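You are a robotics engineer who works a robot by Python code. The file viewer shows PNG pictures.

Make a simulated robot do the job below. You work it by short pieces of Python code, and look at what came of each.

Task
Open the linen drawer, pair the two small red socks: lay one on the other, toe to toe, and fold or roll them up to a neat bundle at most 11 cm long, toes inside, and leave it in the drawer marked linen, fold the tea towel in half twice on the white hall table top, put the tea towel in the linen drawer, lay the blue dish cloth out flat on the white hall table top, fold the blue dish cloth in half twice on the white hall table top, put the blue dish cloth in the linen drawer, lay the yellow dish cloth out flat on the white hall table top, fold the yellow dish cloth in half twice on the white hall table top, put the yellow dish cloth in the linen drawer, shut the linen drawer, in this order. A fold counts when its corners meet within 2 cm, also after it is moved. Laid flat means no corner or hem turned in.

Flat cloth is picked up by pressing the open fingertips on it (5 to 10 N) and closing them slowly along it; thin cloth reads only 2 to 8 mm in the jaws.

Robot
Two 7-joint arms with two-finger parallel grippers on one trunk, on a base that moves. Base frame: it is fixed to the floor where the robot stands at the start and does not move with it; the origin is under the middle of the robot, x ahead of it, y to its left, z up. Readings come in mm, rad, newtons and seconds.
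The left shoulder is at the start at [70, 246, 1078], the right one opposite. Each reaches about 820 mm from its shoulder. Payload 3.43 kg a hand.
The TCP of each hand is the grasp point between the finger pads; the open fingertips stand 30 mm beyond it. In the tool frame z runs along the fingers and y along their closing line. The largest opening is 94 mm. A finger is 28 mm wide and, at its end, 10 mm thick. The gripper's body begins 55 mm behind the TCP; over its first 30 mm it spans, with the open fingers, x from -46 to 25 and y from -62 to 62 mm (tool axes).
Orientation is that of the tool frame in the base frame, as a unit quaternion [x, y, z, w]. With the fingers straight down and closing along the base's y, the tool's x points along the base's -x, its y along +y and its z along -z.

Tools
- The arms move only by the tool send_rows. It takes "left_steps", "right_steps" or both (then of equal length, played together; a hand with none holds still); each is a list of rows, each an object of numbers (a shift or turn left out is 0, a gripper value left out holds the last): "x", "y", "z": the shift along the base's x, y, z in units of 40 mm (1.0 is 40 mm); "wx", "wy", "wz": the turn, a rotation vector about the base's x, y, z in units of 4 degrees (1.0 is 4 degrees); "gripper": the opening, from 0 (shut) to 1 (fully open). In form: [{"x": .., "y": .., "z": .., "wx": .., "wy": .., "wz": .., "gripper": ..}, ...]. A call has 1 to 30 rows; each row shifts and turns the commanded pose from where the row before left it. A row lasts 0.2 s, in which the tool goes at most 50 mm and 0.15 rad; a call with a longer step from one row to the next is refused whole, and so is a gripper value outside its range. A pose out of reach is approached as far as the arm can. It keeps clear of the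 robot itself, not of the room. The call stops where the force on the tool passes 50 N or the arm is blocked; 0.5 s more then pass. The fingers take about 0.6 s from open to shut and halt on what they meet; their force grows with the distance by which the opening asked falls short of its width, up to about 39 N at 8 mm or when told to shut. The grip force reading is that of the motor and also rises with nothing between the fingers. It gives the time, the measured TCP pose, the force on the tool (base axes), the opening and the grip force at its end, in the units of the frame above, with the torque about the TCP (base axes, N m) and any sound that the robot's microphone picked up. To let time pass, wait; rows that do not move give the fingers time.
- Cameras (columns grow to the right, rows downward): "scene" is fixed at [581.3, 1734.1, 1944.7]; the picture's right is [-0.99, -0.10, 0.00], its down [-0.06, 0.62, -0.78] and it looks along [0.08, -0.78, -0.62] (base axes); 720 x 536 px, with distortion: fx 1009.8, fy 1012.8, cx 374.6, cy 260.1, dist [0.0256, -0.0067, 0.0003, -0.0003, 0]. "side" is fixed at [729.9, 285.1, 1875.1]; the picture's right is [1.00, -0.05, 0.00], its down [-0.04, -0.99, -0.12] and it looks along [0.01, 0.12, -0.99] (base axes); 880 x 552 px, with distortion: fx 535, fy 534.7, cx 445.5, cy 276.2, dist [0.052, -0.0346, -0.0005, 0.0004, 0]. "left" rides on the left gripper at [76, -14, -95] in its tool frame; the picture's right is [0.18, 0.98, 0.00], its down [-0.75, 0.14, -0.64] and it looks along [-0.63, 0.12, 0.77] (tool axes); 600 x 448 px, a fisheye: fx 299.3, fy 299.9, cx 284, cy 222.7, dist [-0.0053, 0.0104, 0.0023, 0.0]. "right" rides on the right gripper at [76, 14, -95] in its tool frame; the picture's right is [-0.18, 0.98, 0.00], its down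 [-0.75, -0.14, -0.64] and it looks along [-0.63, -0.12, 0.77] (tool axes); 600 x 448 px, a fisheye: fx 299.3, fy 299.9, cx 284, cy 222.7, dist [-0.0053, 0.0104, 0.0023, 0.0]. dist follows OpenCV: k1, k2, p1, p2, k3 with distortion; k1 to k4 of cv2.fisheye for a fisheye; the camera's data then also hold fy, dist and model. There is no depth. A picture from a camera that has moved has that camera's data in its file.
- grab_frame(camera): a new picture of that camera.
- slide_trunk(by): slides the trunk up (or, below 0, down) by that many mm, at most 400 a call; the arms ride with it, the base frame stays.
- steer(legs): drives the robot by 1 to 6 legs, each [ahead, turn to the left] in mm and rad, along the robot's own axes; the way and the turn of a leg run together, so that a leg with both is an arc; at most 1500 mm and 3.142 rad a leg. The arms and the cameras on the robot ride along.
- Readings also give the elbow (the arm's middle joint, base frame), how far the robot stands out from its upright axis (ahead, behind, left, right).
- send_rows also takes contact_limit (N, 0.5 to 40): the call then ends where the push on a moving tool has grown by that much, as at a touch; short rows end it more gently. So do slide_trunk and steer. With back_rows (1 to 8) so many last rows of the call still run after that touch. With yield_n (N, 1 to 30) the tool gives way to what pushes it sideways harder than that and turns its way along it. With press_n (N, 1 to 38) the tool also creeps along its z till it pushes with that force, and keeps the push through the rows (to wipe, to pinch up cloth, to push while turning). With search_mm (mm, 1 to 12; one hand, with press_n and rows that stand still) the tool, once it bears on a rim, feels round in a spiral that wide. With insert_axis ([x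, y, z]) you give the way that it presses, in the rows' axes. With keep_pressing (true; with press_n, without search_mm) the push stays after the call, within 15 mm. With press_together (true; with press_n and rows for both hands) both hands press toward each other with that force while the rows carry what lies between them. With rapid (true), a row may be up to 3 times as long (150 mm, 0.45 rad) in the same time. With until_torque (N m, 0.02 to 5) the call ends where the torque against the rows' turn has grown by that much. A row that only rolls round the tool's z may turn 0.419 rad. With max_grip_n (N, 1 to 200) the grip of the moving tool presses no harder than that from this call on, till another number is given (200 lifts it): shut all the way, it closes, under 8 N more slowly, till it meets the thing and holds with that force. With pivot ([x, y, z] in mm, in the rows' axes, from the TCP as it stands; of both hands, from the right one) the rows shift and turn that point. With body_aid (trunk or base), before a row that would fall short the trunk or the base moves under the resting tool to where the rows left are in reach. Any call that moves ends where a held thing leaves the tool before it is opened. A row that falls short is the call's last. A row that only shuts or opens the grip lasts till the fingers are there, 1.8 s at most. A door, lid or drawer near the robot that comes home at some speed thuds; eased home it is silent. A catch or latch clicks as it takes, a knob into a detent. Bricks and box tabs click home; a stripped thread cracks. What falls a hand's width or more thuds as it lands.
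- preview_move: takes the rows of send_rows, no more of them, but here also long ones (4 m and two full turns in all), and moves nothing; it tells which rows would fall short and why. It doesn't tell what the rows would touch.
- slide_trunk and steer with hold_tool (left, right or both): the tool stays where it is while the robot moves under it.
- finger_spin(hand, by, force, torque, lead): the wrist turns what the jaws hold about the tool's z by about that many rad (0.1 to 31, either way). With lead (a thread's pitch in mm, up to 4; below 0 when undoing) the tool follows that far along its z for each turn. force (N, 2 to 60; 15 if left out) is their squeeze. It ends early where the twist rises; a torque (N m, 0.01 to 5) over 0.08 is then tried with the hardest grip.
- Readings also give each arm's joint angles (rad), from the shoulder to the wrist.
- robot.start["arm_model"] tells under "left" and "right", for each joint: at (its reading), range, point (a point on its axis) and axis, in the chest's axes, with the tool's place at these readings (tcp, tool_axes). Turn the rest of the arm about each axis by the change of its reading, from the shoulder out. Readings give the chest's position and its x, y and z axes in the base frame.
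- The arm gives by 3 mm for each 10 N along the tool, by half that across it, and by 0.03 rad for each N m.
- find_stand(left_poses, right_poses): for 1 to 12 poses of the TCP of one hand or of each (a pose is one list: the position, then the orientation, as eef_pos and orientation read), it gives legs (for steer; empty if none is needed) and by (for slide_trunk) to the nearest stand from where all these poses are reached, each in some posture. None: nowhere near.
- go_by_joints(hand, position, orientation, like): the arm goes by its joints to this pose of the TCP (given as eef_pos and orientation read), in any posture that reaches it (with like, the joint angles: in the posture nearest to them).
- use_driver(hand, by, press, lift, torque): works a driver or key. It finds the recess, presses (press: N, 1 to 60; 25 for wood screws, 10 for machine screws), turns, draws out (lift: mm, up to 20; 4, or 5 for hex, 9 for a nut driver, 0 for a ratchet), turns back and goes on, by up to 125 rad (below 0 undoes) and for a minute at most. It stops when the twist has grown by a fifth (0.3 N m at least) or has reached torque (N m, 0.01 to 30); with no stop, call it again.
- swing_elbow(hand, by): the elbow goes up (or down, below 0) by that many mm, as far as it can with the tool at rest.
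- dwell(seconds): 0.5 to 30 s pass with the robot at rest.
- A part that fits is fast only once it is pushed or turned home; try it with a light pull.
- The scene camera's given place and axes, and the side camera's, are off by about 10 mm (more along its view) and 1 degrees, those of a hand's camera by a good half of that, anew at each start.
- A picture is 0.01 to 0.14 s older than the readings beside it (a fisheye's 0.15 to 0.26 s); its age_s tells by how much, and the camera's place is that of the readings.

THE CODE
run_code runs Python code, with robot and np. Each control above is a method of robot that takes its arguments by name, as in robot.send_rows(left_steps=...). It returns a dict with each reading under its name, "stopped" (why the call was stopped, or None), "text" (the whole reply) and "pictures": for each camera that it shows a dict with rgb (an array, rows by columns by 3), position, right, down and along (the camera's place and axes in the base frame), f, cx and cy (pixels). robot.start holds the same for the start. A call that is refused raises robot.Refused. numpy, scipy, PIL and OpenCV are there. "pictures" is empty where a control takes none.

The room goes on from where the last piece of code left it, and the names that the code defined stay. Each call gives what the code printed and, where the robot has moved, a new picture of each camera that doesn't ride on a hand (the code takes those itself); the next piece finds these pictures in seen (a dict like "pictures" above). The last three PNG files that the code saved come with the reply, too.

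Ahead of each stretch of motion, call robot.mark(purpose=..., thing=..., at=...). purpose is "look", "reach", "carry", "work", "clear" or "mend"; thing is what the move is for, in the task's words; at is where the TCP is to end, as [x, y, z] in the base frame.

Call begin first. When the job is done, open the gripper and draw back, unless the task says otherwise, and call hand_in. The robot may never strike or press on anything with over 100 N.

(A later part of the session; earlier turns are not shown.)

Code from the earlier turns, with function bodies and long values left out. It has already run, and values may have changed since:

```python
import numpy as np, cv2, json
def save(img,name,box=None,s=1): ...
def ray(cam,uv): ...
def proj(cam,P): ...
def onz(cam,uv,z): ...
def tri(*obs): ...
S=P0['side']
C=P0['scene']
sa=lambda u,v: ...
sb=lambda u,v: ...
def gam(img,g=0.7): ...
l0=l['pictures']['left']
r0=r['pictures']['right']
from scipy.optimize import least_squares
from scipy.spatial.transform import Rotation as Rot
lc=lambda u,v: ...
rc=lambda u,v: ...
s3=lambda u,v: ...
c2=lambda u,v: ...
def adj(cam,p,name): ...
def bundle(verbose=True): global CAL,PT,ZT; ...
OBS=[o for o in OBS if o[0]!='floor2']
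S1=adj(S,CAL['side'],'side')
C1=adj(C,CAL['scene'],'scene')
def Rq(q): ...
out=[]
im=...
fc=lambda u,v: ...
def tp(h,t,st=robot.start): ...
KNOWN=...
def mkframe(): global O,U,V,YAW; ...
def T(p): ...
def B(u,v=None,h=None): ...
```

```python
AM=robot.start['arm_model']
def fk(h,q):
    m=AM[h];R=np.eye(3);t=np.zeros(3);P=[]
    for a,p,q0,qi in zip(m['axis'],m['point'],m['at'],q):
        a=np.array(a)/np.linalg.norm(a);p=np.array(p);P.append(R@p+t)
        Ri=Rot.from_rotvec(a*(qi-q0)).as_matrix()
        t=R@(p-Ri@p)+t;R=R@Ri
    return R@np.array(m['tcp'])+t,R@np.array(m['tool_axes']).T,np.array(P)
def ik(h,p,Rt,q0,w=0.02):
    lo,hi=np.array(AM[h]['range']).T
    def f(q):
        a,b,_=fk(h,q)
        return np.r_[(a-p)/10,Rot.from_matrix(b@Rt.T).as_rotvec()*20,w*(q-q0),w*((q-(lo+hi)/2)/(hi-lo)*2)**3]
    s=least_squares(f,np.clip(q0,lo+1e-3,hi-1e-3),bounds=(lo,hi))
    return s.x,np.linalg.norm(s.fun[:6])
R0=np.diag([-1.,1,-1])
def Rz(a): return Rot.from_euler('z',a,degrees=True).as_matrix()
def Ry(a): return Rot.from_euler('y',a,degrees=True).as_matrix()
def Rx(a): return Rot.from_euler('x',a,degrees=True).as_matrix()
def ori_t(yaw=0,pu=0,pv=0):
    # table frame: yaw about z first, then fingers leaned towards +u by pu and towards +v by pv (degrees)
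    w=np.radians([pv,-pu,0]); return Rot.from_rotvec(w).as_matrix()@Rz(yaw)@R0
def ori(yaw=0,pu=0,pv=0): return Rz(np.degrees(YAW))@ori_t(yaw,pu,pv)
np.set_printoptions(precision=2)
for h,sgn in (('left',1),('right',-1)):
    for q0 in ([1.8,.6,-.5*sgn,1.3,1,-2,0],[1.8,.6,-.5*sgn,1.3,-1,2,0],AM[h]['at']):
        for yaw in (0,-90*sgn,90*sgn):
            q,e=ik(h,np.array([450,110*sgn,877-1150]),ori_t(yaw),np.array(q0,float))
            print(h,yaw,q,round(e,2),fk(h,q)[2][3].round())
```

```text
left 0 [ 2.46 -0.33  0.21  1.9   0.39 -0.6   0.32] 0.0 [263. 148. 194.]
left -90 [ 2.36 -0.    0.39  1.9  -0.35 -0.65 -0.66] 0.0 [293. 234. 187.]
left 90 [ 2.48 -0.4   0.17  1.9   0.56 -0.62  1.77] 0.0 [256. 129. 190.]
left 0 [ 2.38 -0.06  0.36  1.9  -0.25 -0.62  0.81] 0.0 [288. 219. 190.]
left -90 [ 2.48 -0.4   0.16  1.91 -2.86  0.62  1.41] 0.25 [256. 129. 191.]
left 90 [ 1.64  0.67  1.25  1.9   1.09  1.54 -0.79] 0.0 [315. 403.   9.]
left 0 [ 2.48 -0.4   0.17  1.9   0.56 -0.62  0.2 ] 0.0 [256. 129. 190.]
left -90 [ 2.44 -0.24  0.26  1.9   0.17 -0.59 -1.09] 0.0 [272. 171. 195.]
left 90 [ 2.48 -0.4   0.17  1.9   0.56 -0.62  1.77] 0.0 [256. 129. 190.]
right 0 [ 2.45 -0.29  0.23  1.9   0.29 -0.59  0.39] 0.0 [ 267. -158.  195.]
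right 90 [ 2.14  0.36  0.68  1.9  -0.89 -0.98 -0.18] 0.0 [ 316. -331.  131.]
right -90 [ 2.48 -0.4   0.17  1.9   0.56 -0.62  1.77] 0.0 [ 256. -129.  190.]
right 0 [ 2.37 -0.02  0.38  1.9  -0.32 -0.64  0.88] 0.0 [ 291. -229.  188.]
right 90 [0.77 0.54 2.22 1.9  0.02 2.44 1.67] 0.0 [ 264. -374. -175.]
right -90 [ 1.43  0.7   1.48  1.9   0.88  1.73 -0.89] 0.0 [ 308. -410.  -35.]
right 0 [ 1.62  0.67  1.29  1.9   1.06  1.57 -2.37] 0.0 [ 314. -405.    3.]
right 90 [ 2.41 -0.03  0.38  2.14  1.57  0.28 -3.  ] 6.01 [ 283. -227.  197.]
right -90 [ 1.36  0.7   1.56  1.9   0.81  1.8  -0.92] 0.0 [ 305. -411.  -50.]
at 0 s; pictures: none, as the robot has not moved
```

```python
def cal(cam,n): return adj(cam,CAL[n],n)
S1=cal(S,'side');C1=cal(C,'scene');L1=cal(l0,'left');R1=cal(r0,'right')
for n,o in {'postL':((C1,sb(935,524)),(L1,lc(540,480)),(R1,rc(670,1193))),'postR':((C1,sb(1027,435)),(L1,lc(390,390)),(R1,rc(548,1130))),'frontBR':((C1,sb(1107,415)),(L1,lc(264,268)),(R1,rc(360,1033)))}.items():
    p,e=tri(*o);print(n,T(p),e)
ST=dict(robot.start)
CMD={h:[np.array(ST[h+'_eef_pos'],float),Rq(ST[h+'_orientation'])] for h in ('left','right')}
def upd(r):
    for k,v in r.items():
        if k not in('pictures',): ST[k]=v
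    return r
def pose(h): return np.array(ST[h+'_eef_pos'],float),Rq(ST[h+'_orientation'])
def status(hs=('left','right')):
    for h in hs:
        p,R=pose(h);Rt=Rz(-np.degrees(YAW))@R;F=np.array(ST[h+'_wrist_force'])
        print(h,'tcp',T(p).round(1),'tip',T(p+30*R[:,2]).round(1),'z',Rt[:,2].round(2),'x',Rt[:,0].round(2),'F',np.array([F@U,F@V,F[2]]).round(1),'w',ST[h+'_grip_width'],'g',ST[h+'_grasp_force'],'q',np.round(ST[h+'_joint angles'],2))
    print('t',ST['time'],'stopped',ST['stopped'],'chest',T(ST['chest position']).round())
def rows_from(p0,R0_,path):
    # path: list of (p,R,grip or None), one per row
    rows=[]
    for p,R,g in path:
        d=(p-p0)/40;w=np.degrees(Rot.from_matrix(R@R0_.T).as_rotvec())/4
        r=dict(x=d[0],y=d[1],z=d[2],wx=w[0],wy=w[1],wz=w[2]);r={k:float(v) for k,v in r.items()}
        if g is not None: r['gripper']=float(np.clip(g/94,0,1))
        rows.append(r);p0,R0_=p,R
    return rows
from scipy.interpolate import PchipInterpolator
def spline(p0,Ra,wps,n=None,step=40,rstep=7.5,ease=True,g0=None):
    # smooth path through waypoints (p,R,grip); gives one (p,R,grip) per row
    Ps=[p0]+[np.array(w[0],float) for w in wps];Rs=[Ra]+[w[1] for w in wps]
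    cost=[max(np.linalg.norm(Ps[i+1]-Ps[i])/step,np.degrees(Rot.from_matrix(Rs[i+1]@Rs[i].T).magnitude())/rstep,1e-3) for i in range(len(wps))]
    s=np.r_[0,np.cumsum(cost)]
    ip=PchipInterpolator(s,np.array(Ps)) if len(wps)>1 else (lambda t:Ps[0]+(Ps[1]-Ps[0])*t/s[-1])
    auto=n is None
    if auto: n=max(1,int(np.ceil(s[-1]*(1.12 if ease else 1))))
    while True:
        x=np.arange(1,n+1)/n
        if ease and n>2:
            vv=np.minimum(1,np.minimum(np.arange(n)+1.2,n-np.arange(n))/2.2);x=np.cumsum(vv)/vv.sum()
        out=[]
        for t in x*s[-1]:
            i=min(np.searchsorted(s,t-1e-9)-1,len(wps)-1);i=max(i,0);a=(t-s[i])/(s[i+1]-s[i])
            R=Rot.from_rotvec(a*Rot.from_matrix(Rs[i+1]@Rs[i].T).as_rotvec()).as_matrix()@Rs[i]
            out.append((np.array(ip(t)),R,wps[i][2] if len(wps[i])>2 else None))
        rr=rows_from(p0,Ra,out)
        ok=all(np.linalg.norm([r['x'],r['y'],r['z']])*40<49 and np.linalg.norm([r['wx'],r['wy'],r['wz']])*4<8.5 for r in rr)
        if ok or not auto: return out
        n+=1
def plan(left=None,right=None,n=None,**kw):
    W={h:w for h,w in (('left',left),('right',right)) if w is not None}
    if n is None: n=max(len(spline(*pose(h),w,**kw)) for h,w in W.items())
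    return {h+'_steps':rows_from(*pose(h),spline(*pose(h),w,n=n,**kw)) for h,w in W.items()}
def send(pl,**kw):
    n=len(next(iter(pl.values())))
    for i in range(0,n,30):
        r=upd(robot.send_rows(**{k:v[i:i+30] for k,v in pl.items()},**kw))
        if r['stopped']: print('STOPPED',r['stopped']);break
    return r
def prev(pl):
    r=robot.preview_move(**{k:v[:30] for k,v in pl.items()});print(len(next(iter(pl.values()))),'rows:',r['text'][:700])
HB=(PT['hL']+PT['hR'])/2;print(T(HB))
for yaw in (90,-90):
    Rg=ori(yaw,50)
    g=HB-17*Rg[:,2]
    prev(plan(left=[(g-70*Rg[:,2],Rg,34),(g,Rg),(g-280*U,Rg)],step=48,rstep=8.4))
```

```text
postL [ -2.95  59.72 -82.13] [1.3 1.  0.9]
postR [ -2.08 -60.98 -83.53] [0.8 0.1 0.8]
frontBR [  -0.12 -179.88 -144.73] [4.1 2.3 1.9]
[-34.29  -0.71 -83.63]
33 rows: every row is in reach
43 rows: every row is in reach
at 0 s; pictures: scene, side
```

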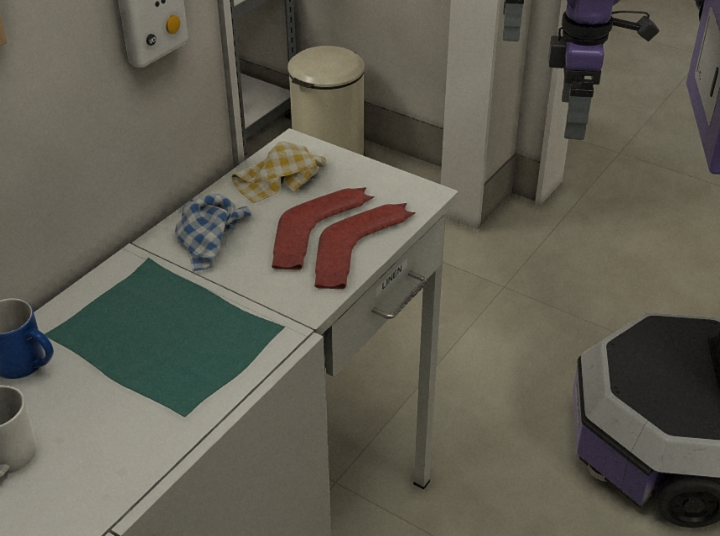

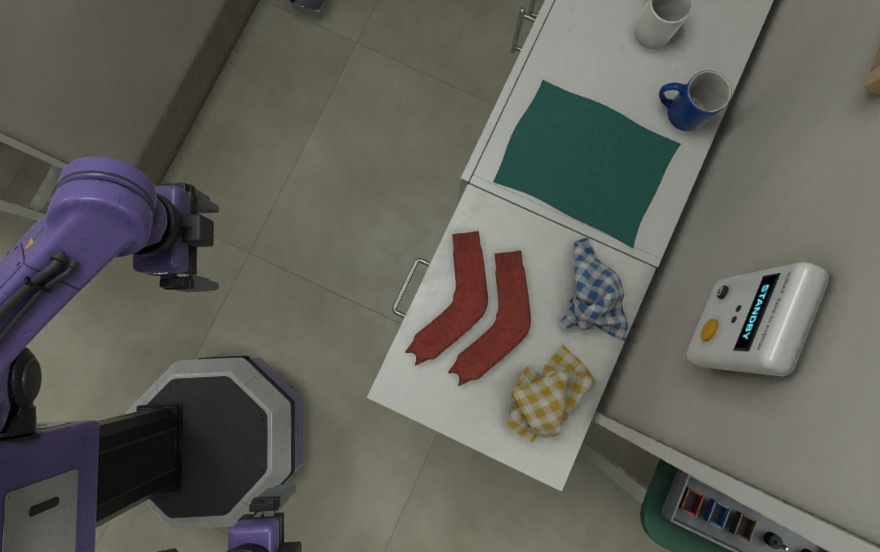

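```python
Rg=ori(90,52)
g=HB-17*Rg[:,2]
p0,Ra=pose('left')
r=robot.preview_move(left_steps=rows_from(p0,Ra,[(g-60*Rg[:,2],Rg,None),(g,Rg,None),(g-100*U,Rg,None),(g-200*U,Rg,None),(g-300*U,Rg,None)]));print(r['text'])
assert 'every row' in r['text']
robot.mark(purpose='reach',thing='linen drawer handle',at=g.tolist())
send(plan(left=[(g-55*Rg[:,2],Rg,34)],step=48,rstep=8.2))
status();print(T(g-55*Rg[:,2]))
def grab(n):
    c=robot.grab_frame(camera=n)['pictures'][n];return c
def mark_pts(cam,Ps,box=None,s=2,g=0.7,col=(255,0,255)):
    im=gam(cam['rgb'],g)
    if box is None: box=(0,0,im.shape[1],im.shape[0])
    im=cv2.resize(im[box[1]:box[3],box[0]:box[2]],None,fx=s,fy=s,interpolation=cv2.INTER_CUBIC)
    for P in Ps:
        u=(proj(cam,P)-box[:2]+.5)*s-.5
        cv2.circle(im,(int(round(u[0])),int(round(u[1]))),2,col,-1)
    return im
lh=grab('left')
save(mark_pts(cal(lh,'left'),[PT['hL'],PT['hR'],HB,B(-2,60,-83),B(-2,-60,-83),PT['tFL'],PT['tFR']]),'a.png')
```

```text
every row is in reach
left tcp [-91.9  -0.3 -39.5] tip [-68.3  -0.4 -58. ] z [ 0.79 -0.   -0.62] x [-0. -1.  0.] F [0.7 0.8 0. ] w 33.8 g 0.1 q [ 2.11  0.36 -0.38  1.54  1.98 -0.98 -0.57]
right tcp [  -1.3 -385.5  301.9] tip [  -1.3 -385.5  271.9] z [-0. -0. -1.] x [-0.89 -0.46  0.  ] F [-0.2 -0.1  0.2] w 94.0 g 0.0 q [ 2.17  0.01  1.47  0.97  1.28  2.31 -2.98]
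t 2.8 stopped None chest [-433. -649.  232.]
[-91.02  -0.71 -39.3 ]
at 3 s; pictures: scene, side, a.png
```

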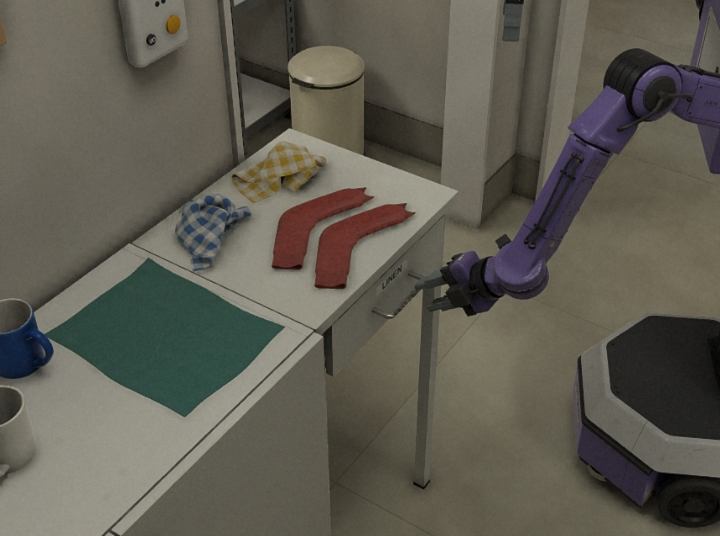

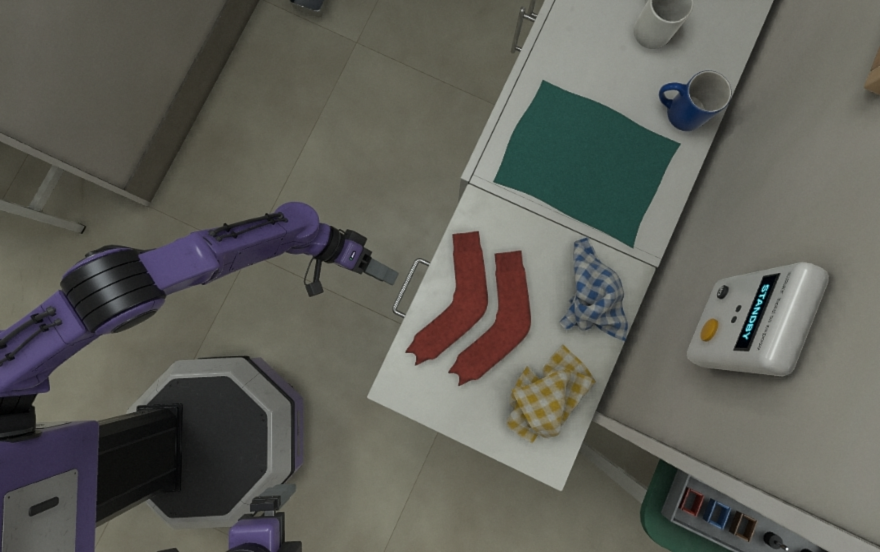

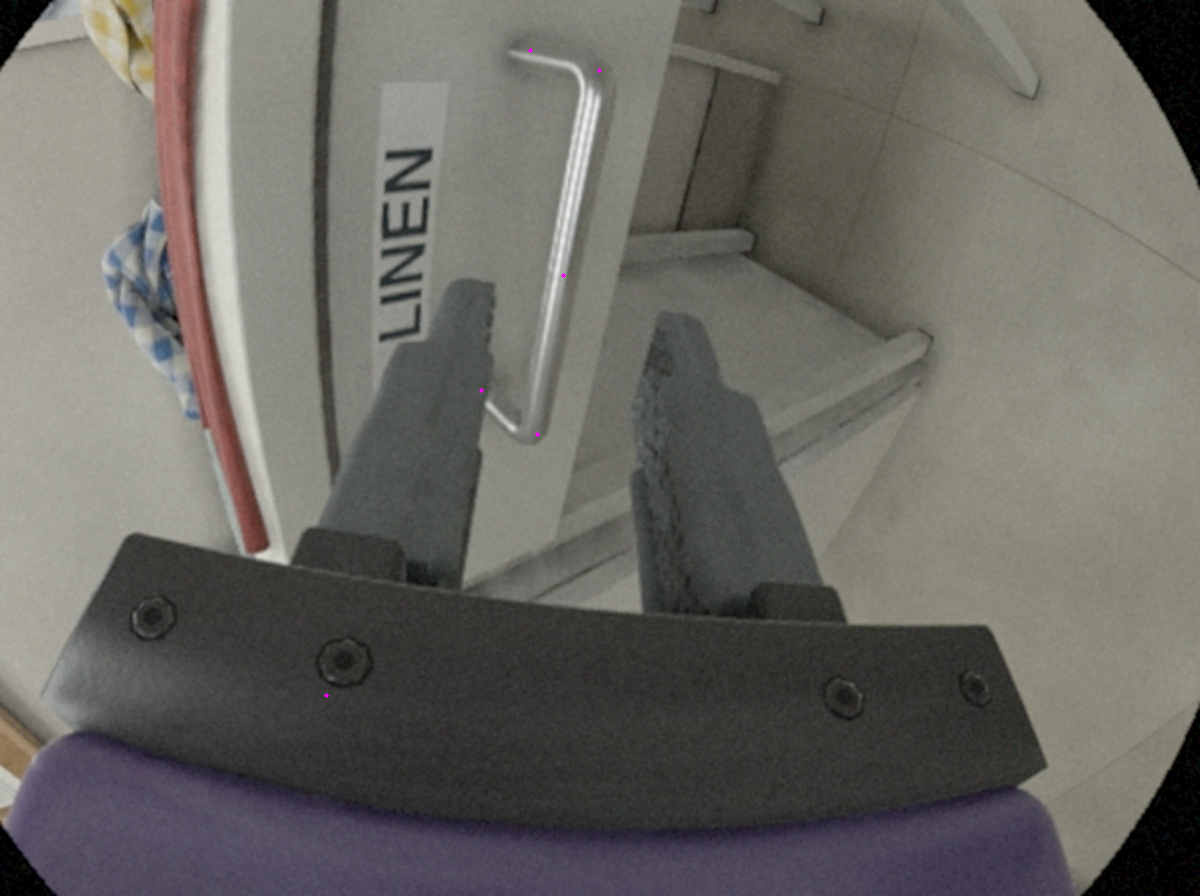

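```python
HB2=HB+2*(U*np.cos(np.radians(52))+np.array([0,0,np.sin(np.radians(52))]))
g=HB2-16*Rg[:,2]
send(plan(left=[(g,Rg)],step=22))
status(['left'])
send({'left_steps':[{'gripper':0.0}]})
status(['left'])
assert 4<ST['left_grip_width']<16 and np.linalg.norm(ST['left_wrist_force'])<25
p,R=pose('left')
robot.mark(purpose='work',thing='linen drawer',at=(p-220*U).tolist())
ds=[5,10,16,22,25,25,25,25,25,22,12,8]
r=send({'left_steps':[dict(x=-d*U[0]/40,y=-d*U[1]/40) for d in ds]},yield_n=8)
print(r['text'][:300]);status(['left'])
```

```text
left tcp [-44.5  -1.3 -72. ] tip [-20.7  -1.2 -90.4] z [ 0.79  0.   -0.61] x [ 0. -1. -0.] F [ 0.7  0.4 -0.9] w 33.8 g 0.0 q [ 1.95  0.33 -0.28  1.35  2.   -0.91 -0.55]
t 3.8 stopped None chest [-433. -649.  232.]
left tcp [-45.5  -1.2 -73.3] tip [-21.8  -1.  -91.8] z [ 0.79  0.01 -0.62] x [ 0.01 -1.   -0.  ] F [-1.4 -0.2 -0.2] w 9.7 g 39.0 q [ 1.95  0.33 -0.28  1.36  2.   -0.9  -0.55]
t 4.4 stopped None chest [-433. -649.  232.]
time: 7.4
left_eef_pos: [452.5, 495.0, 773.5]
left_orientation: [-0.469, 0.765, -0.376, 0.231]
left_wrist_force: [10.9, -6.6, -0.5]
left_torque: [-0.04, 0.05, 0.11]
left_grip_width: 9.7
left_grasp_force: 39.2
left_joint angles: [2.244, 0.665, -0.593, 1.763, 1.911, -1.162, -0.84]
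left_elbow: [256.0, 
left tcp [-258.3   -1.5  -73.4] tip [-234.5   -1.3  -91.7] z [ 0.79  0.01 -0.61] x [ 0.01 -1.   -0.  ] F [12.7 -0.9 -0.5] w 9.7 g 39.2 q [ 2.24  0.66 -0.59  1.76  1.91 -1.16 -0.84]
t 7.4 stopped None chest [-431. -648.  232.]
at 7 s; pictures: scene, side
```

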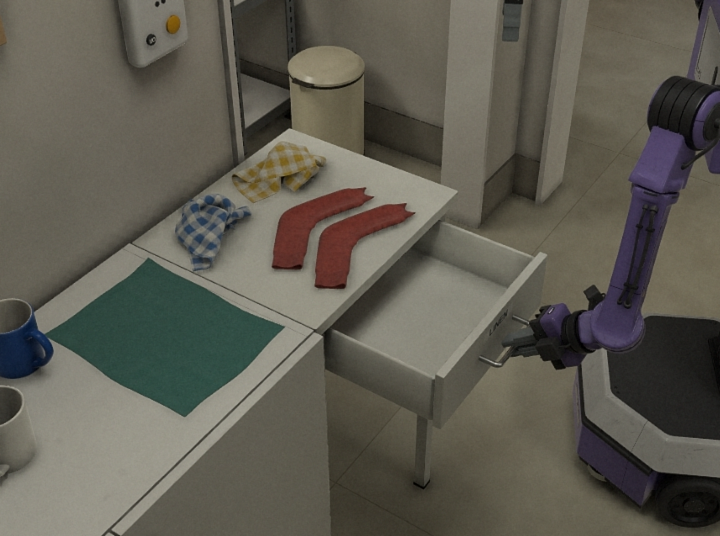

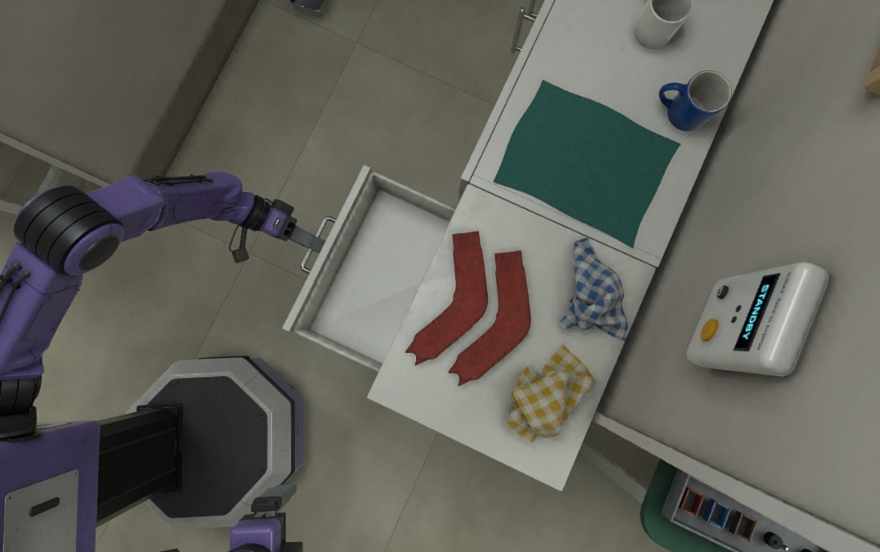

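```python
p,R=pose('left')
robot.mark(purpose='work',thing='linen drawer',at=(p-55*U).tolist())
r=send({'left_steps':[dict(x=-d*U[0]/40,y=-d*U[1]/40) for d in [5]*11]},contact_limit=18)
status(['left'])
```

```text
left tcp [-312.9   -1.5  -73.3] tip [-289.1   -1.3  -91.6] z [ 0.79  0.   -0.61] x [ 0.01 -1.   -0.  ] F [12.9 -1.9 -1. ] w 9.7 g 39.5 q [ 2.29  0.72 -0.72  1.79  1.88 -1.26 -0.85]
t 10.3 stopped None chest [-431. -648.  230.]
at 10 s; pictures: scene, side
```

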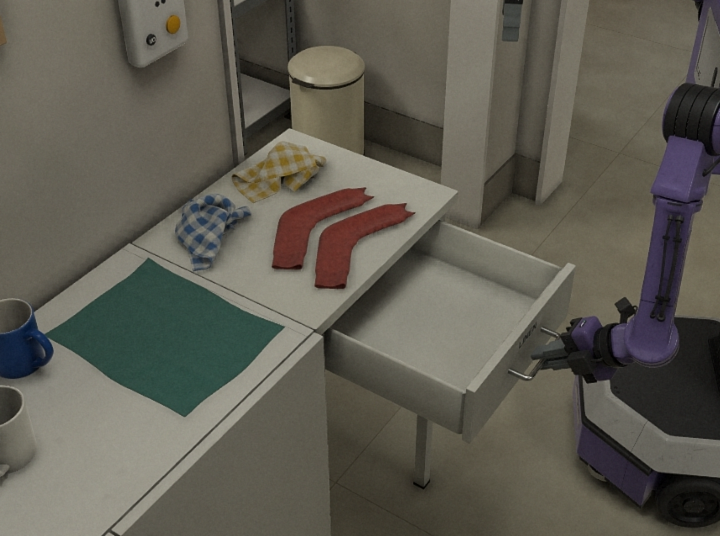

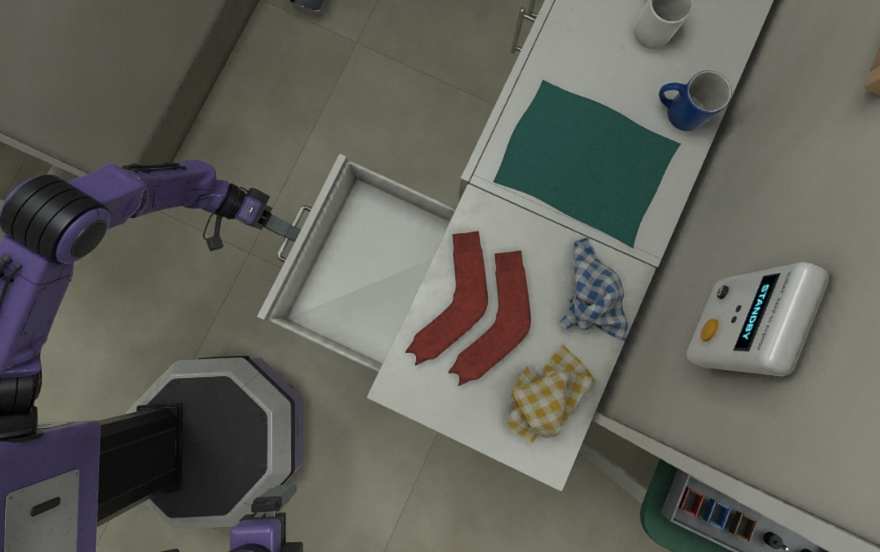

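```python
S2=cal(seen['side'],'side');C2=cal(seen['scene'],'scene')
p,e=tri((S1,s3(803,848)),(C1,c2(424,870)));print('base top',p,e)
print('column', onz(S1,s3(545,825),p[2]),onz(S1,s3(542,1083),p[2]),onz(S1,s3(415,830),p[2]))
print('chest corner',tri((S1,s3(293,876)),(C1,c2(640,380))))
print('base front',onz(S1,s3(912,900),100))
for n,a,b in (('front top L out',(341,155),(470,394)),('front top R out',(258,317),(574,265)),('floor FR in',(285,318),(533,297))):
    p,e=tri((S2,a),(C2,b));print(n,T(p),e)
save(mark_pts(S2,[],(240,130,500,400),4),'a.png')
save(mark_pts(C2,[],(300,190,620,460),4),'b.png')
print(ST['robot x, y, heading'],ST['stands out'])
```

```text
base top [190.2  80.4 240.7] [1.1 1.1]
column [-61.01 114.97 240.7 ] [ -58.84 -129.41  240.7 ] [-187.11  116.23  240.7 ]
chest corner (array([124.1, 162. , 917.8]), array([0.5, 0.5]))
base front [261.09   3.44 100.  ]
front top L out [-261.76  181.51  -33.23] [2.2 2.2]
front top R out [-263.59 -184.24  -27.13] [0.3 0.3]
floor FR in [-221.77 -161.25 -100.73] [16.8 16.8]
[0.1, 2.5, -0.001] [560.0, 270.0, 640.0, 310.0]
at 10 s; pictures: a.png, b.png
```

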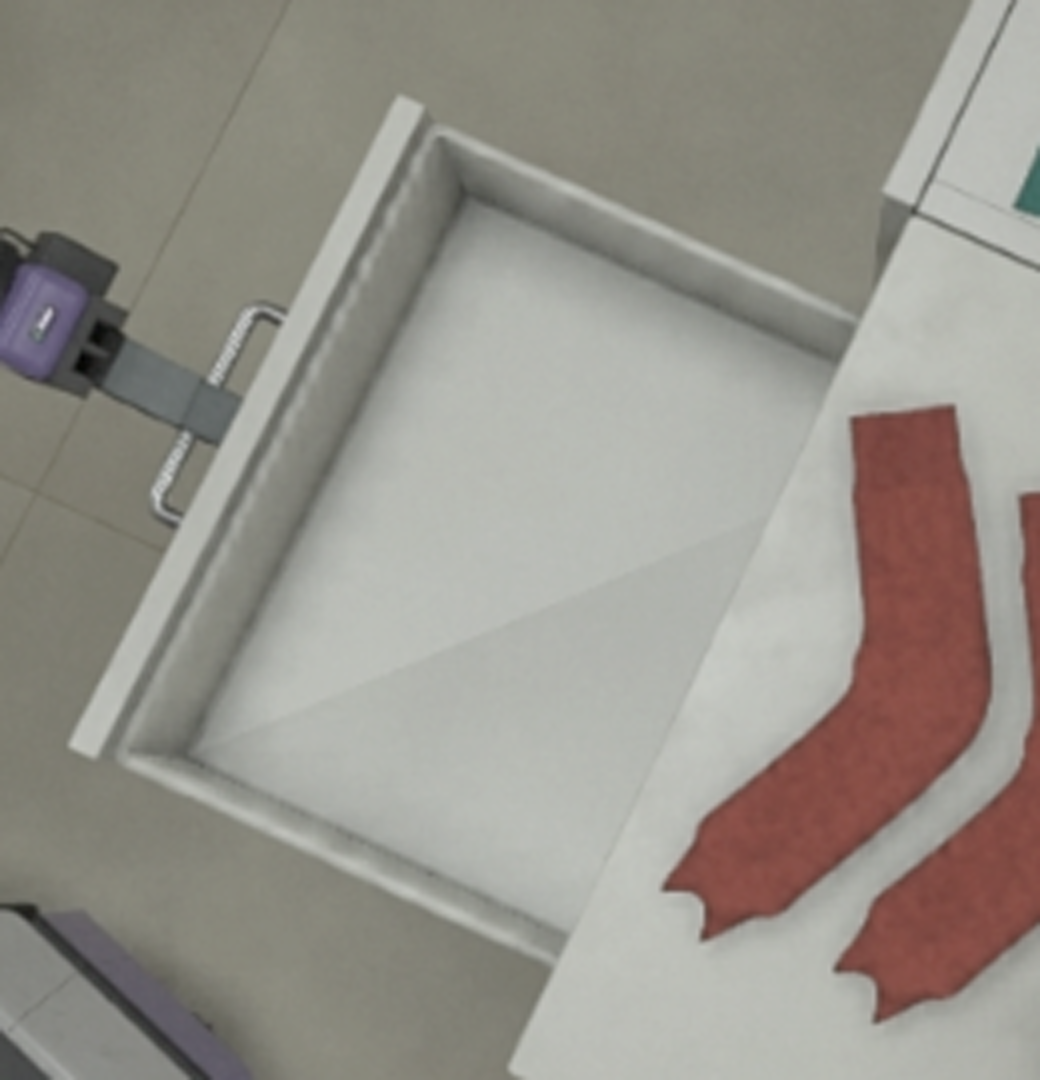

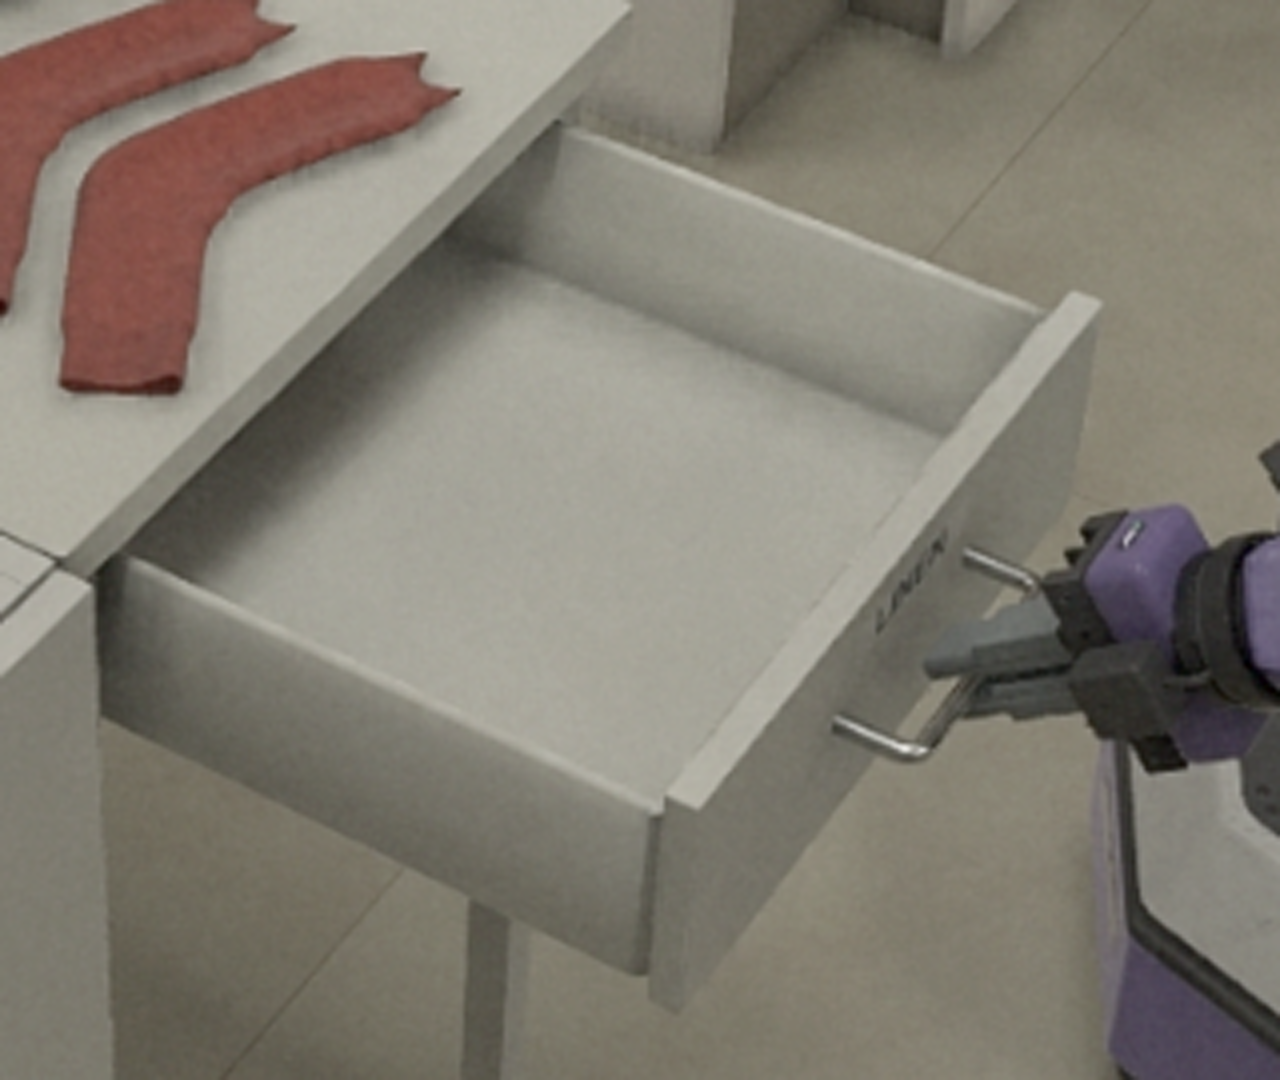

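```python
print('device',[ (T(tri((S1,a),(C1,b))[0]),tri((S1,a),(C1,b))[1]) for a,b in (((709,330),(173,23)),((722,292),(151,40)))])
print('wall end',T(onz(S1,[(148,205),(84,231),(255,0)],0)))
p,R=pose('left')
ready=np.array([400,215,ZT+120])
path=[(p-45*R[:,2],R),(np.array([350,420,ZT+70]),Rz(20)@Ry(-20)@R0),(ready,R0,45)]
pl=plan(left=path,step=45,rstep=8)
pl['left_steps']=[{'gripper':0.34}]+pl['left_steps']
prev(pl)
```

```text
device [(array([375.73,  80.35, 362.97]), array([0.5, 0.5])), (array([375.98, 132.95, 355.07]), array([0.3, 0.3]))]
wall end [[-1064.54   -86.94  -846.93]
 [-1220.15  -263.22  -846.93]
 [-1073.48   760.85  -846.93]]
17 rows: left hand would fall short: row 14, 15, 16, 17 (row 14: the arm would meet the robot's body; short by 36.0 mm and 0.087 rad; another posture of the arm reaches the last pose; with body_aid the robot looks for a place from which the rows are in reach)
at 10 s; pictures: scene, side
```

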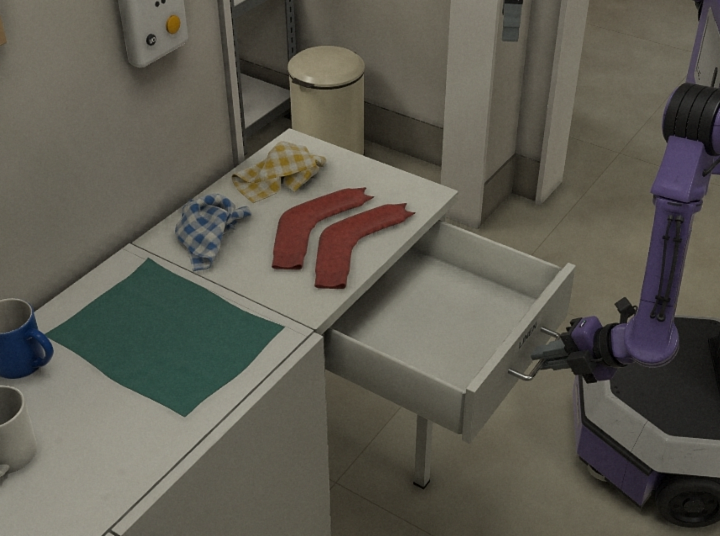

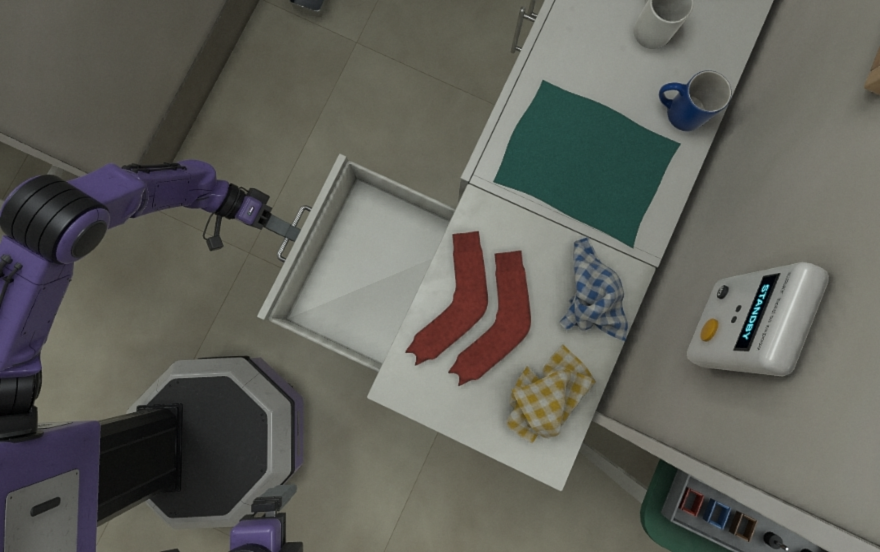

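```python
for ready in ([400,300,ZT+120],[400,260,ZT+120],[450,260,ZT+120],[400,215,ZT+60],[400,340,ZT+120]):
    ready=np.array(ready)
    path=[(p-45*R[:,2],R),(np.array([350,440,ZT+70]),Rz(20)@Ry(-20)@R0),(ready,R0,45)]
    pl=plan(left=path,step=45,rstep=8)
    print(ready);prev(pl)
```

```text
[400.   300.   966.93]
14 rows: every row is in reach
[400.   260.   966.93]
15 rows: left hand would fall short: row 13, 14, 15 (row 13: the arm would meet the robot's body; short by 20.0 mm and 0.052 rad; another posture of the arm reaches the last pose; with body_aid the robot looks for a place from which the rows are in reach)
[450.   260.   966.93]
16 rows: every row is in reach
[400.   215.   906.93]
17 rows: every row is in reach
[400.   340.   966.93]
14 rows: every row is in reach
at 10 s; pictures: scene, side
```

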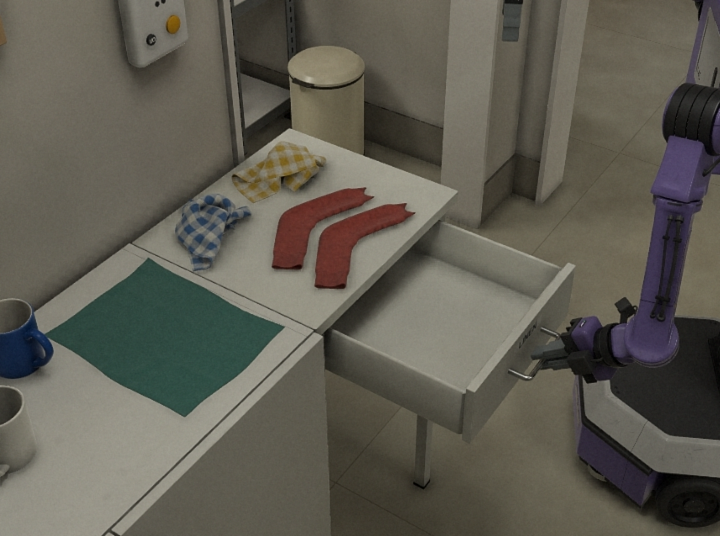

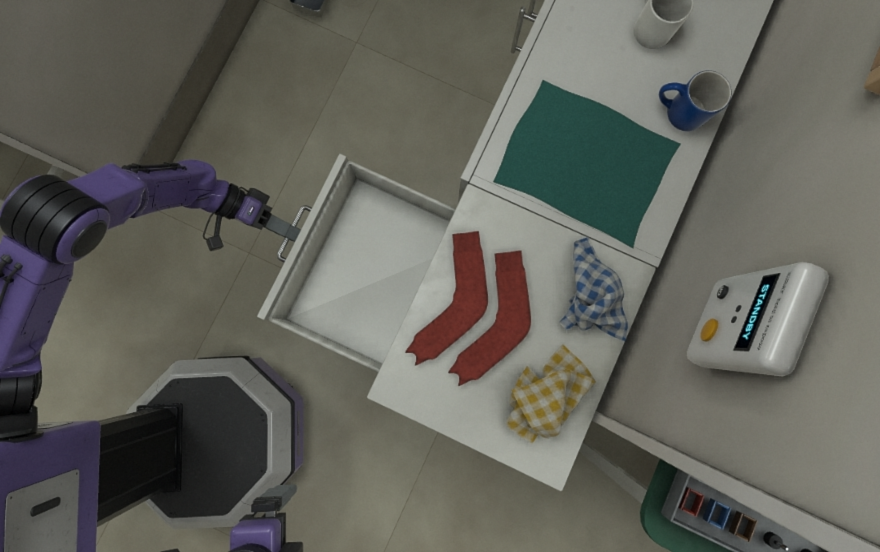

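```python
ready=np.array([450,260,ZT+110])
path=[(p-45*R[:,2],R),(np.array([360,440,ZT+70]),Rz(20)@Ry(-20)@R0),(ready,R0,45)]
pl=plan(left=path,step=45,rstep=8)
robot.mark(purpose='clear',thing='linen drawer handle',at=ready.tolist())
send({'left_steps':[{'gripper':0.34}]})
send(plan(left=path,step=45,rstep=8))
status()
print(ST['left_elbow'],ST['stands out'])
```

```text
left tcp [-159.7 -211.2  110.4] tip [-159.8 -210.9   80.4] z [-0.01  0.01 -1.  ] x [-0.89 -0.46  0.  ] F [ 0.4  0.2 -0.1] w 44.6 g 0.2 q [ 2.85 -0.23 -0.16  2.03  0.61 -1.02 -0.04]
right tcp [  -2.  -385.2  301.9] tip [  -2.  -385.2  271.9] z [-0. -0. -1.] x [-0.89 -0.46  0.  ] F [0.4 0.1 0. ] w 94.0 g 0.1 q [ 2.17  0.01  1.46  0.97  1.28  2.31 -2.99]
t 16.5 stopped None chest [-433. -649.  230.]
[179.0, 184.0, 1340.0] [560.0, 270.0, 310.0, 310.0]
at 16 s; pictures: scene, side
```

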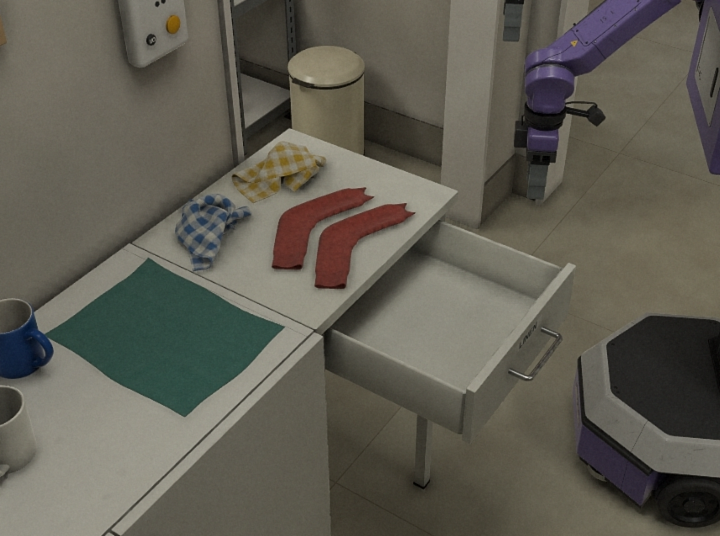

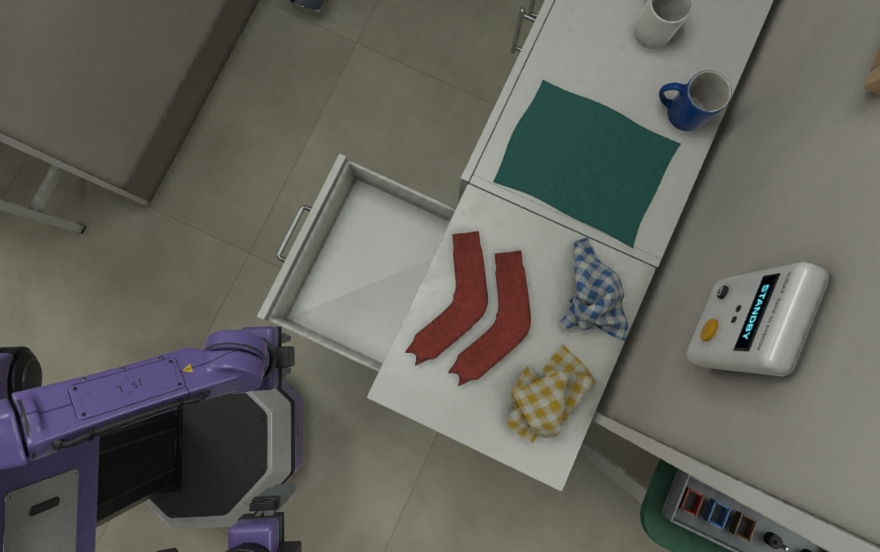

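```python
def avg(n,k=4):
    cs=[grab(n) for _ in range(k)];c=dict(cs[-1]);c['rgb']=np.mean([x['rgb'] for x in cs],0).astype(np.uint8);return c
def ortho(cam,ur=(-20,420),vr=(-260,260),h=2,s=2,g=0.75,grid=50,pts=()):
    # top view as the robot sees it: up = +u, left = +v
    us=ur[1]-(np.arange(int((ur[1]-ur[0])*s))+.5)/s;vs=vr[1]-(np.arange(int((vr[1]-vr[0])*s))+.5)/s
    uu,vv=np.meshgrid(us,vs,indexing='ij')
    P=O+uu[...,None]*U+vv[...,None]*V+np.array([0,0,h])
    m=proj(cam,P.reshape(-1,3)).reshape(*uu.shape,2).astype(np.float32)
    im=cv2.remap(gam(cam['rgb'],g),m[...,0],m[...,1],cv2.INTER_CUBIC)
    if grid:
        ov=im.copy()
        for u in range(int(np.ceil(ur[0]/grid))*grid,int(ur[1])+1,grid):
            y=int((ur[1]-u)*s);cv2.line(ov,(0,y),(im.shape[1],y),(0,0,0),1);cv2.putText(im,str(u),(2,y-2),0,.45,(0,0,160),1);cv2.putText(ov,str(u),(2,y-2),0,.45,(0,0,160),1)
        for v in range(int(np.ceil(vr[0]/grid))*grid,int(vr[1])+1,grid):
            x=int((vr[1]-v)*s);cv2.line(ov,(x,0),(x,im.shape[0]),(0,0,0),1);cv2.putText(im,str(v),(x+2,12),0,.45,(0,0,160),1);cv2.putText(ov,str(v),(x+2,12),0,.45,(0,0,160),1)
        im=cv2.addWeighted(im,.8,ov,.2,0)
    for p in pts: cv2.circle(im,(int((vr[1]-p[1])*s),int((ur[1]-p[0])*s)),3,(255,0,255),-1)
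    return im
SA0=avg('side',6);CA0=avg('scene',6)
save(ortho(cal(SA0,'side'),(-20,420),(-260,520),s=1.8),'a.png')
th=np.radians(92);hd=ST['robot x, y, heading'][2]-YAW
robot.mark(purpose='reach',thing='small red socks',at=B(120,290,210).tolist())
upd(robot.slide_trunk(by=100))
r=upd(robot.steer(legs=[[0,float(th-hd)],[557,0],[float(117*th),float(-th)]]))
status();x,y,a=ST['robot x, y, heading'];print(T([x,y,0]),np.degrees(a-YAW))
```

```text
left tcp [109.5 297.3 210.6] tip [109.5 297.5 180.6] z [ 0.    0.01 -1.  ] x [-1.    0.01 -0.  ] F [-0.1 -0.  -0.7] w 44.6 g 0.0 q [ 2.85 -0.22 -0.16  2.03  0.6  -1.02 -0.04]
right tcp [169.2  69.8 402.3] tip [169.1  69.7 372.3] z [-0. -0. -1.] x [-1.  0.  0.] F [0.1 0.2 0.1] w 94.0 g 0.0 q [ 2.18  0.01  1.46  0.97  1.29  2.31 -2.99]
t 28.8 stopped None chest [-334.   34.  330.]
[-339.52   34.54 -846.93] 0.2574048469411266
at 29 s; pictures: scene, side, a.png
```

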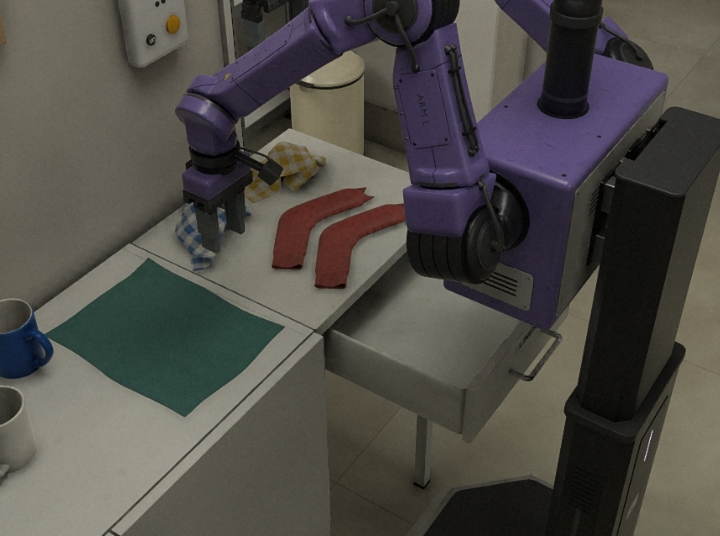

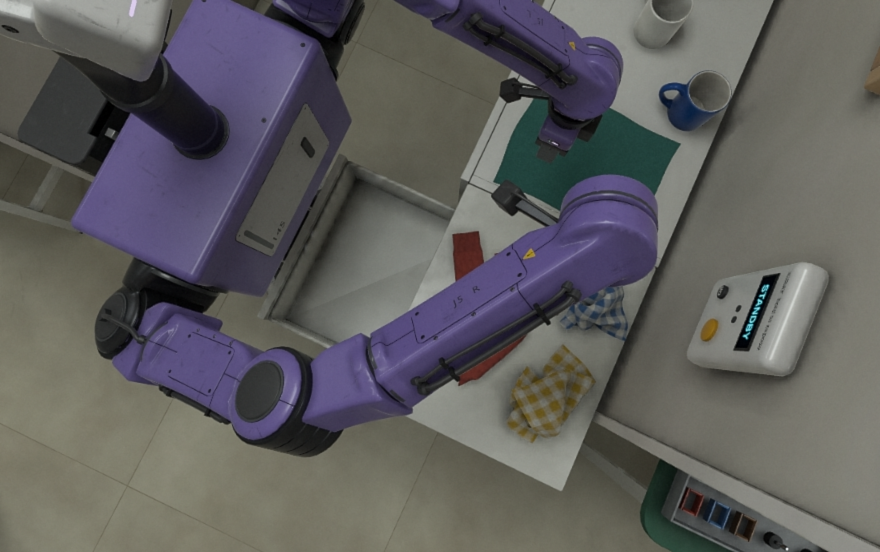

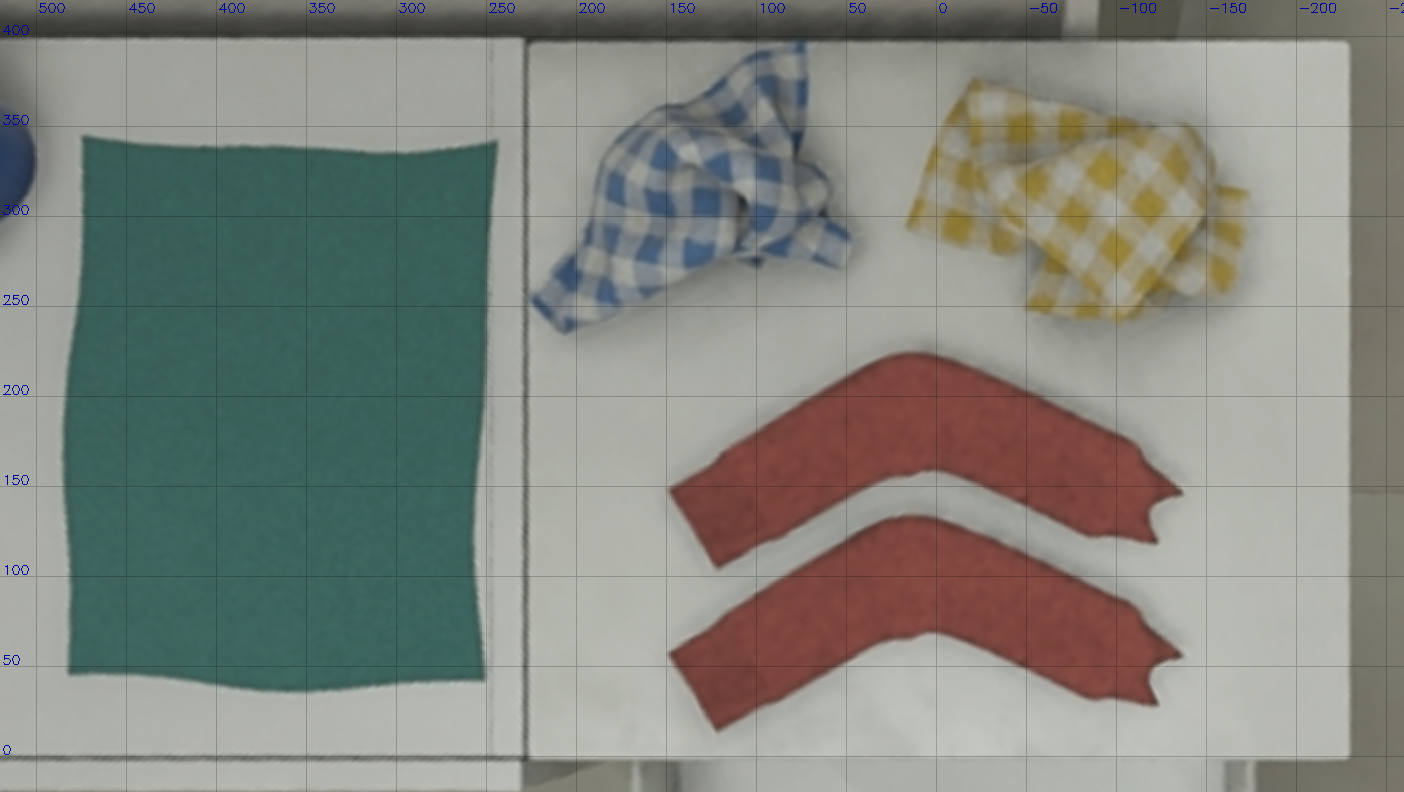

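```python
lh=avg('left',3);rh=avg('right',3)
cor=[PT[k] for k in ('tFL','tFR','tBL','tBR','g1','g2','g3','g4','s1c','s1d','s1t','s2t')]
save(mark_pts(cal(lh,'left'),cor,(0,0,600,330),2.2),'a.png')
save(mark_pts(cal(rh,'right'),cor,(0,0,600,330),2.2),'b.png')
def chest():
    return np.array(ST['chest position']),np.array(ST['chest axes']).T
def ikw(h,p,R,q0):
    c,A=chest();return ik(h,A.T@(p-c),A.T@R,np.array(q0,float))
def fkw(h,q):
    c,A=chest();p,R,P=fk(h,q);return A@p+c,A@R,P@A.T+c
qn=np.array(ST['right_joint angles'])
print(T(fkw('right',qn)[0]))
for tgt in (B(140,-100,150),B(60,-200,200)):
    q,e=ikw('right',tgt,ori(-25),[2.2,0.1,0.45,1.8,-0.5,-0.8,1.0]);print(q,e)
    for a in np.linspace(0,1,9):
        p,R,P=fkw('right',qn+(q-qn)*a)
        print(round(a,2),'tip',T(p+30*R[:,2]).round(),'cam',T(p+R@[90,14,-105]).round(),'wrist',T(P[5]).round(),'elbow',T(P[3]).round())
```

```text
[169.15  69.65 402.56]
[ 2.51  0.2   0.46  1.87 -0.32 -0.98  1.39] 1.7629082577722763e-05
0.0 tip [169.  70. 373.] cam [ 79.  84. 508.] wrist [169.  70. 593.] elbow [ -25. -185.  492.]
0.12 tip [275.  38. 377.] cam [139.  99. 444.] wrist [164.  74. 564.] elbow [ -29. -193.  499.]
0.25 tip [348.  37. 419.] cam [201. 106. 419.] wrist [162.  71. 532.] elbow [ -34. -201.  507.]
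0.38 tip [377.  72. 454.] cam [228. 120. 411.] wrist [162.  59. 497.] elbow [ -39. -210.  514.]
0.5 tip [365. 122. 442.] cam [211. 129. 391.] wrist [163.  39. 462.] elbow [ -45. -219.  520.]
0.62 tip [324. 151. 375.] cam [168. 111. 354.] wrist [162.  12. 428.] elbow [ -51. -228.  527.]
0.75 tip [266. 125. 272.] cam [121.  66. 316.] wrist [159. -22. 396.] elbow [ -58. -238.  533.]
0.88 tip [202.  36. 175.] cam [ 86.   9. 286.] wrist [152. -59. 367.] elbow [ -66. -247.  539.]
1.0 tip [ 140. -100.  120.] cam [ 64. -49. 255.] wrist [ 140. -100.  340.] elbow [ -74. -258.  545.]
[ 2.94  0.43  0.2   2.23 -0.33 -1.03  1.26] 6.110938981718847e-05
0.0 tip [169.  70. 373.] cam [ 79.  84. 508.] wrist [169.  70. 593.] elbow [ -25. -185.  492.]
0.12 tip [274.  24. 394.] cam [135.  85. 453.] wrist [155.  66. 575.] elbow [ -37. -201.  511.]
0.25 tip [341.   8. 455.] cam [194.  75. 437.] wrist [148.  50. 550.] elbow [ -53. -218.  529.]
0.38 tip [362.  27. 498.] cam [218.  70. 436.] wrist [144.  22. 523.] elbow [ -70. -236.  545.]
0.5 tip [347.  56. 485.] cam [199.  59. 416.] wrist [139. -16. 496.] elbow [ -90. -254.  559.]
0.62 tip [306.  60. 414.] cam [151.  23. 380.] wrist [131. -62. 469.] elbow [-111. -272.  570.]
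0.75 tip [242.  14. 313.] cam [ 90. -35. 348.] wrist [ 116. -111.  443.] elbow [-134. -291.  578.]
0.88 tip [157. -80. 221.] cam [ 33. -96. 326.] wrist [  92. -159.  416.] elbow [-158. -309.  582.]
1.0 tip [  60. -200.  170.] cam [ -16. -149.  305.] wrist [  60. -200.  390.] elbow [-183. -327.  584.]
at 29 s; pictures: a.png, b.png
```

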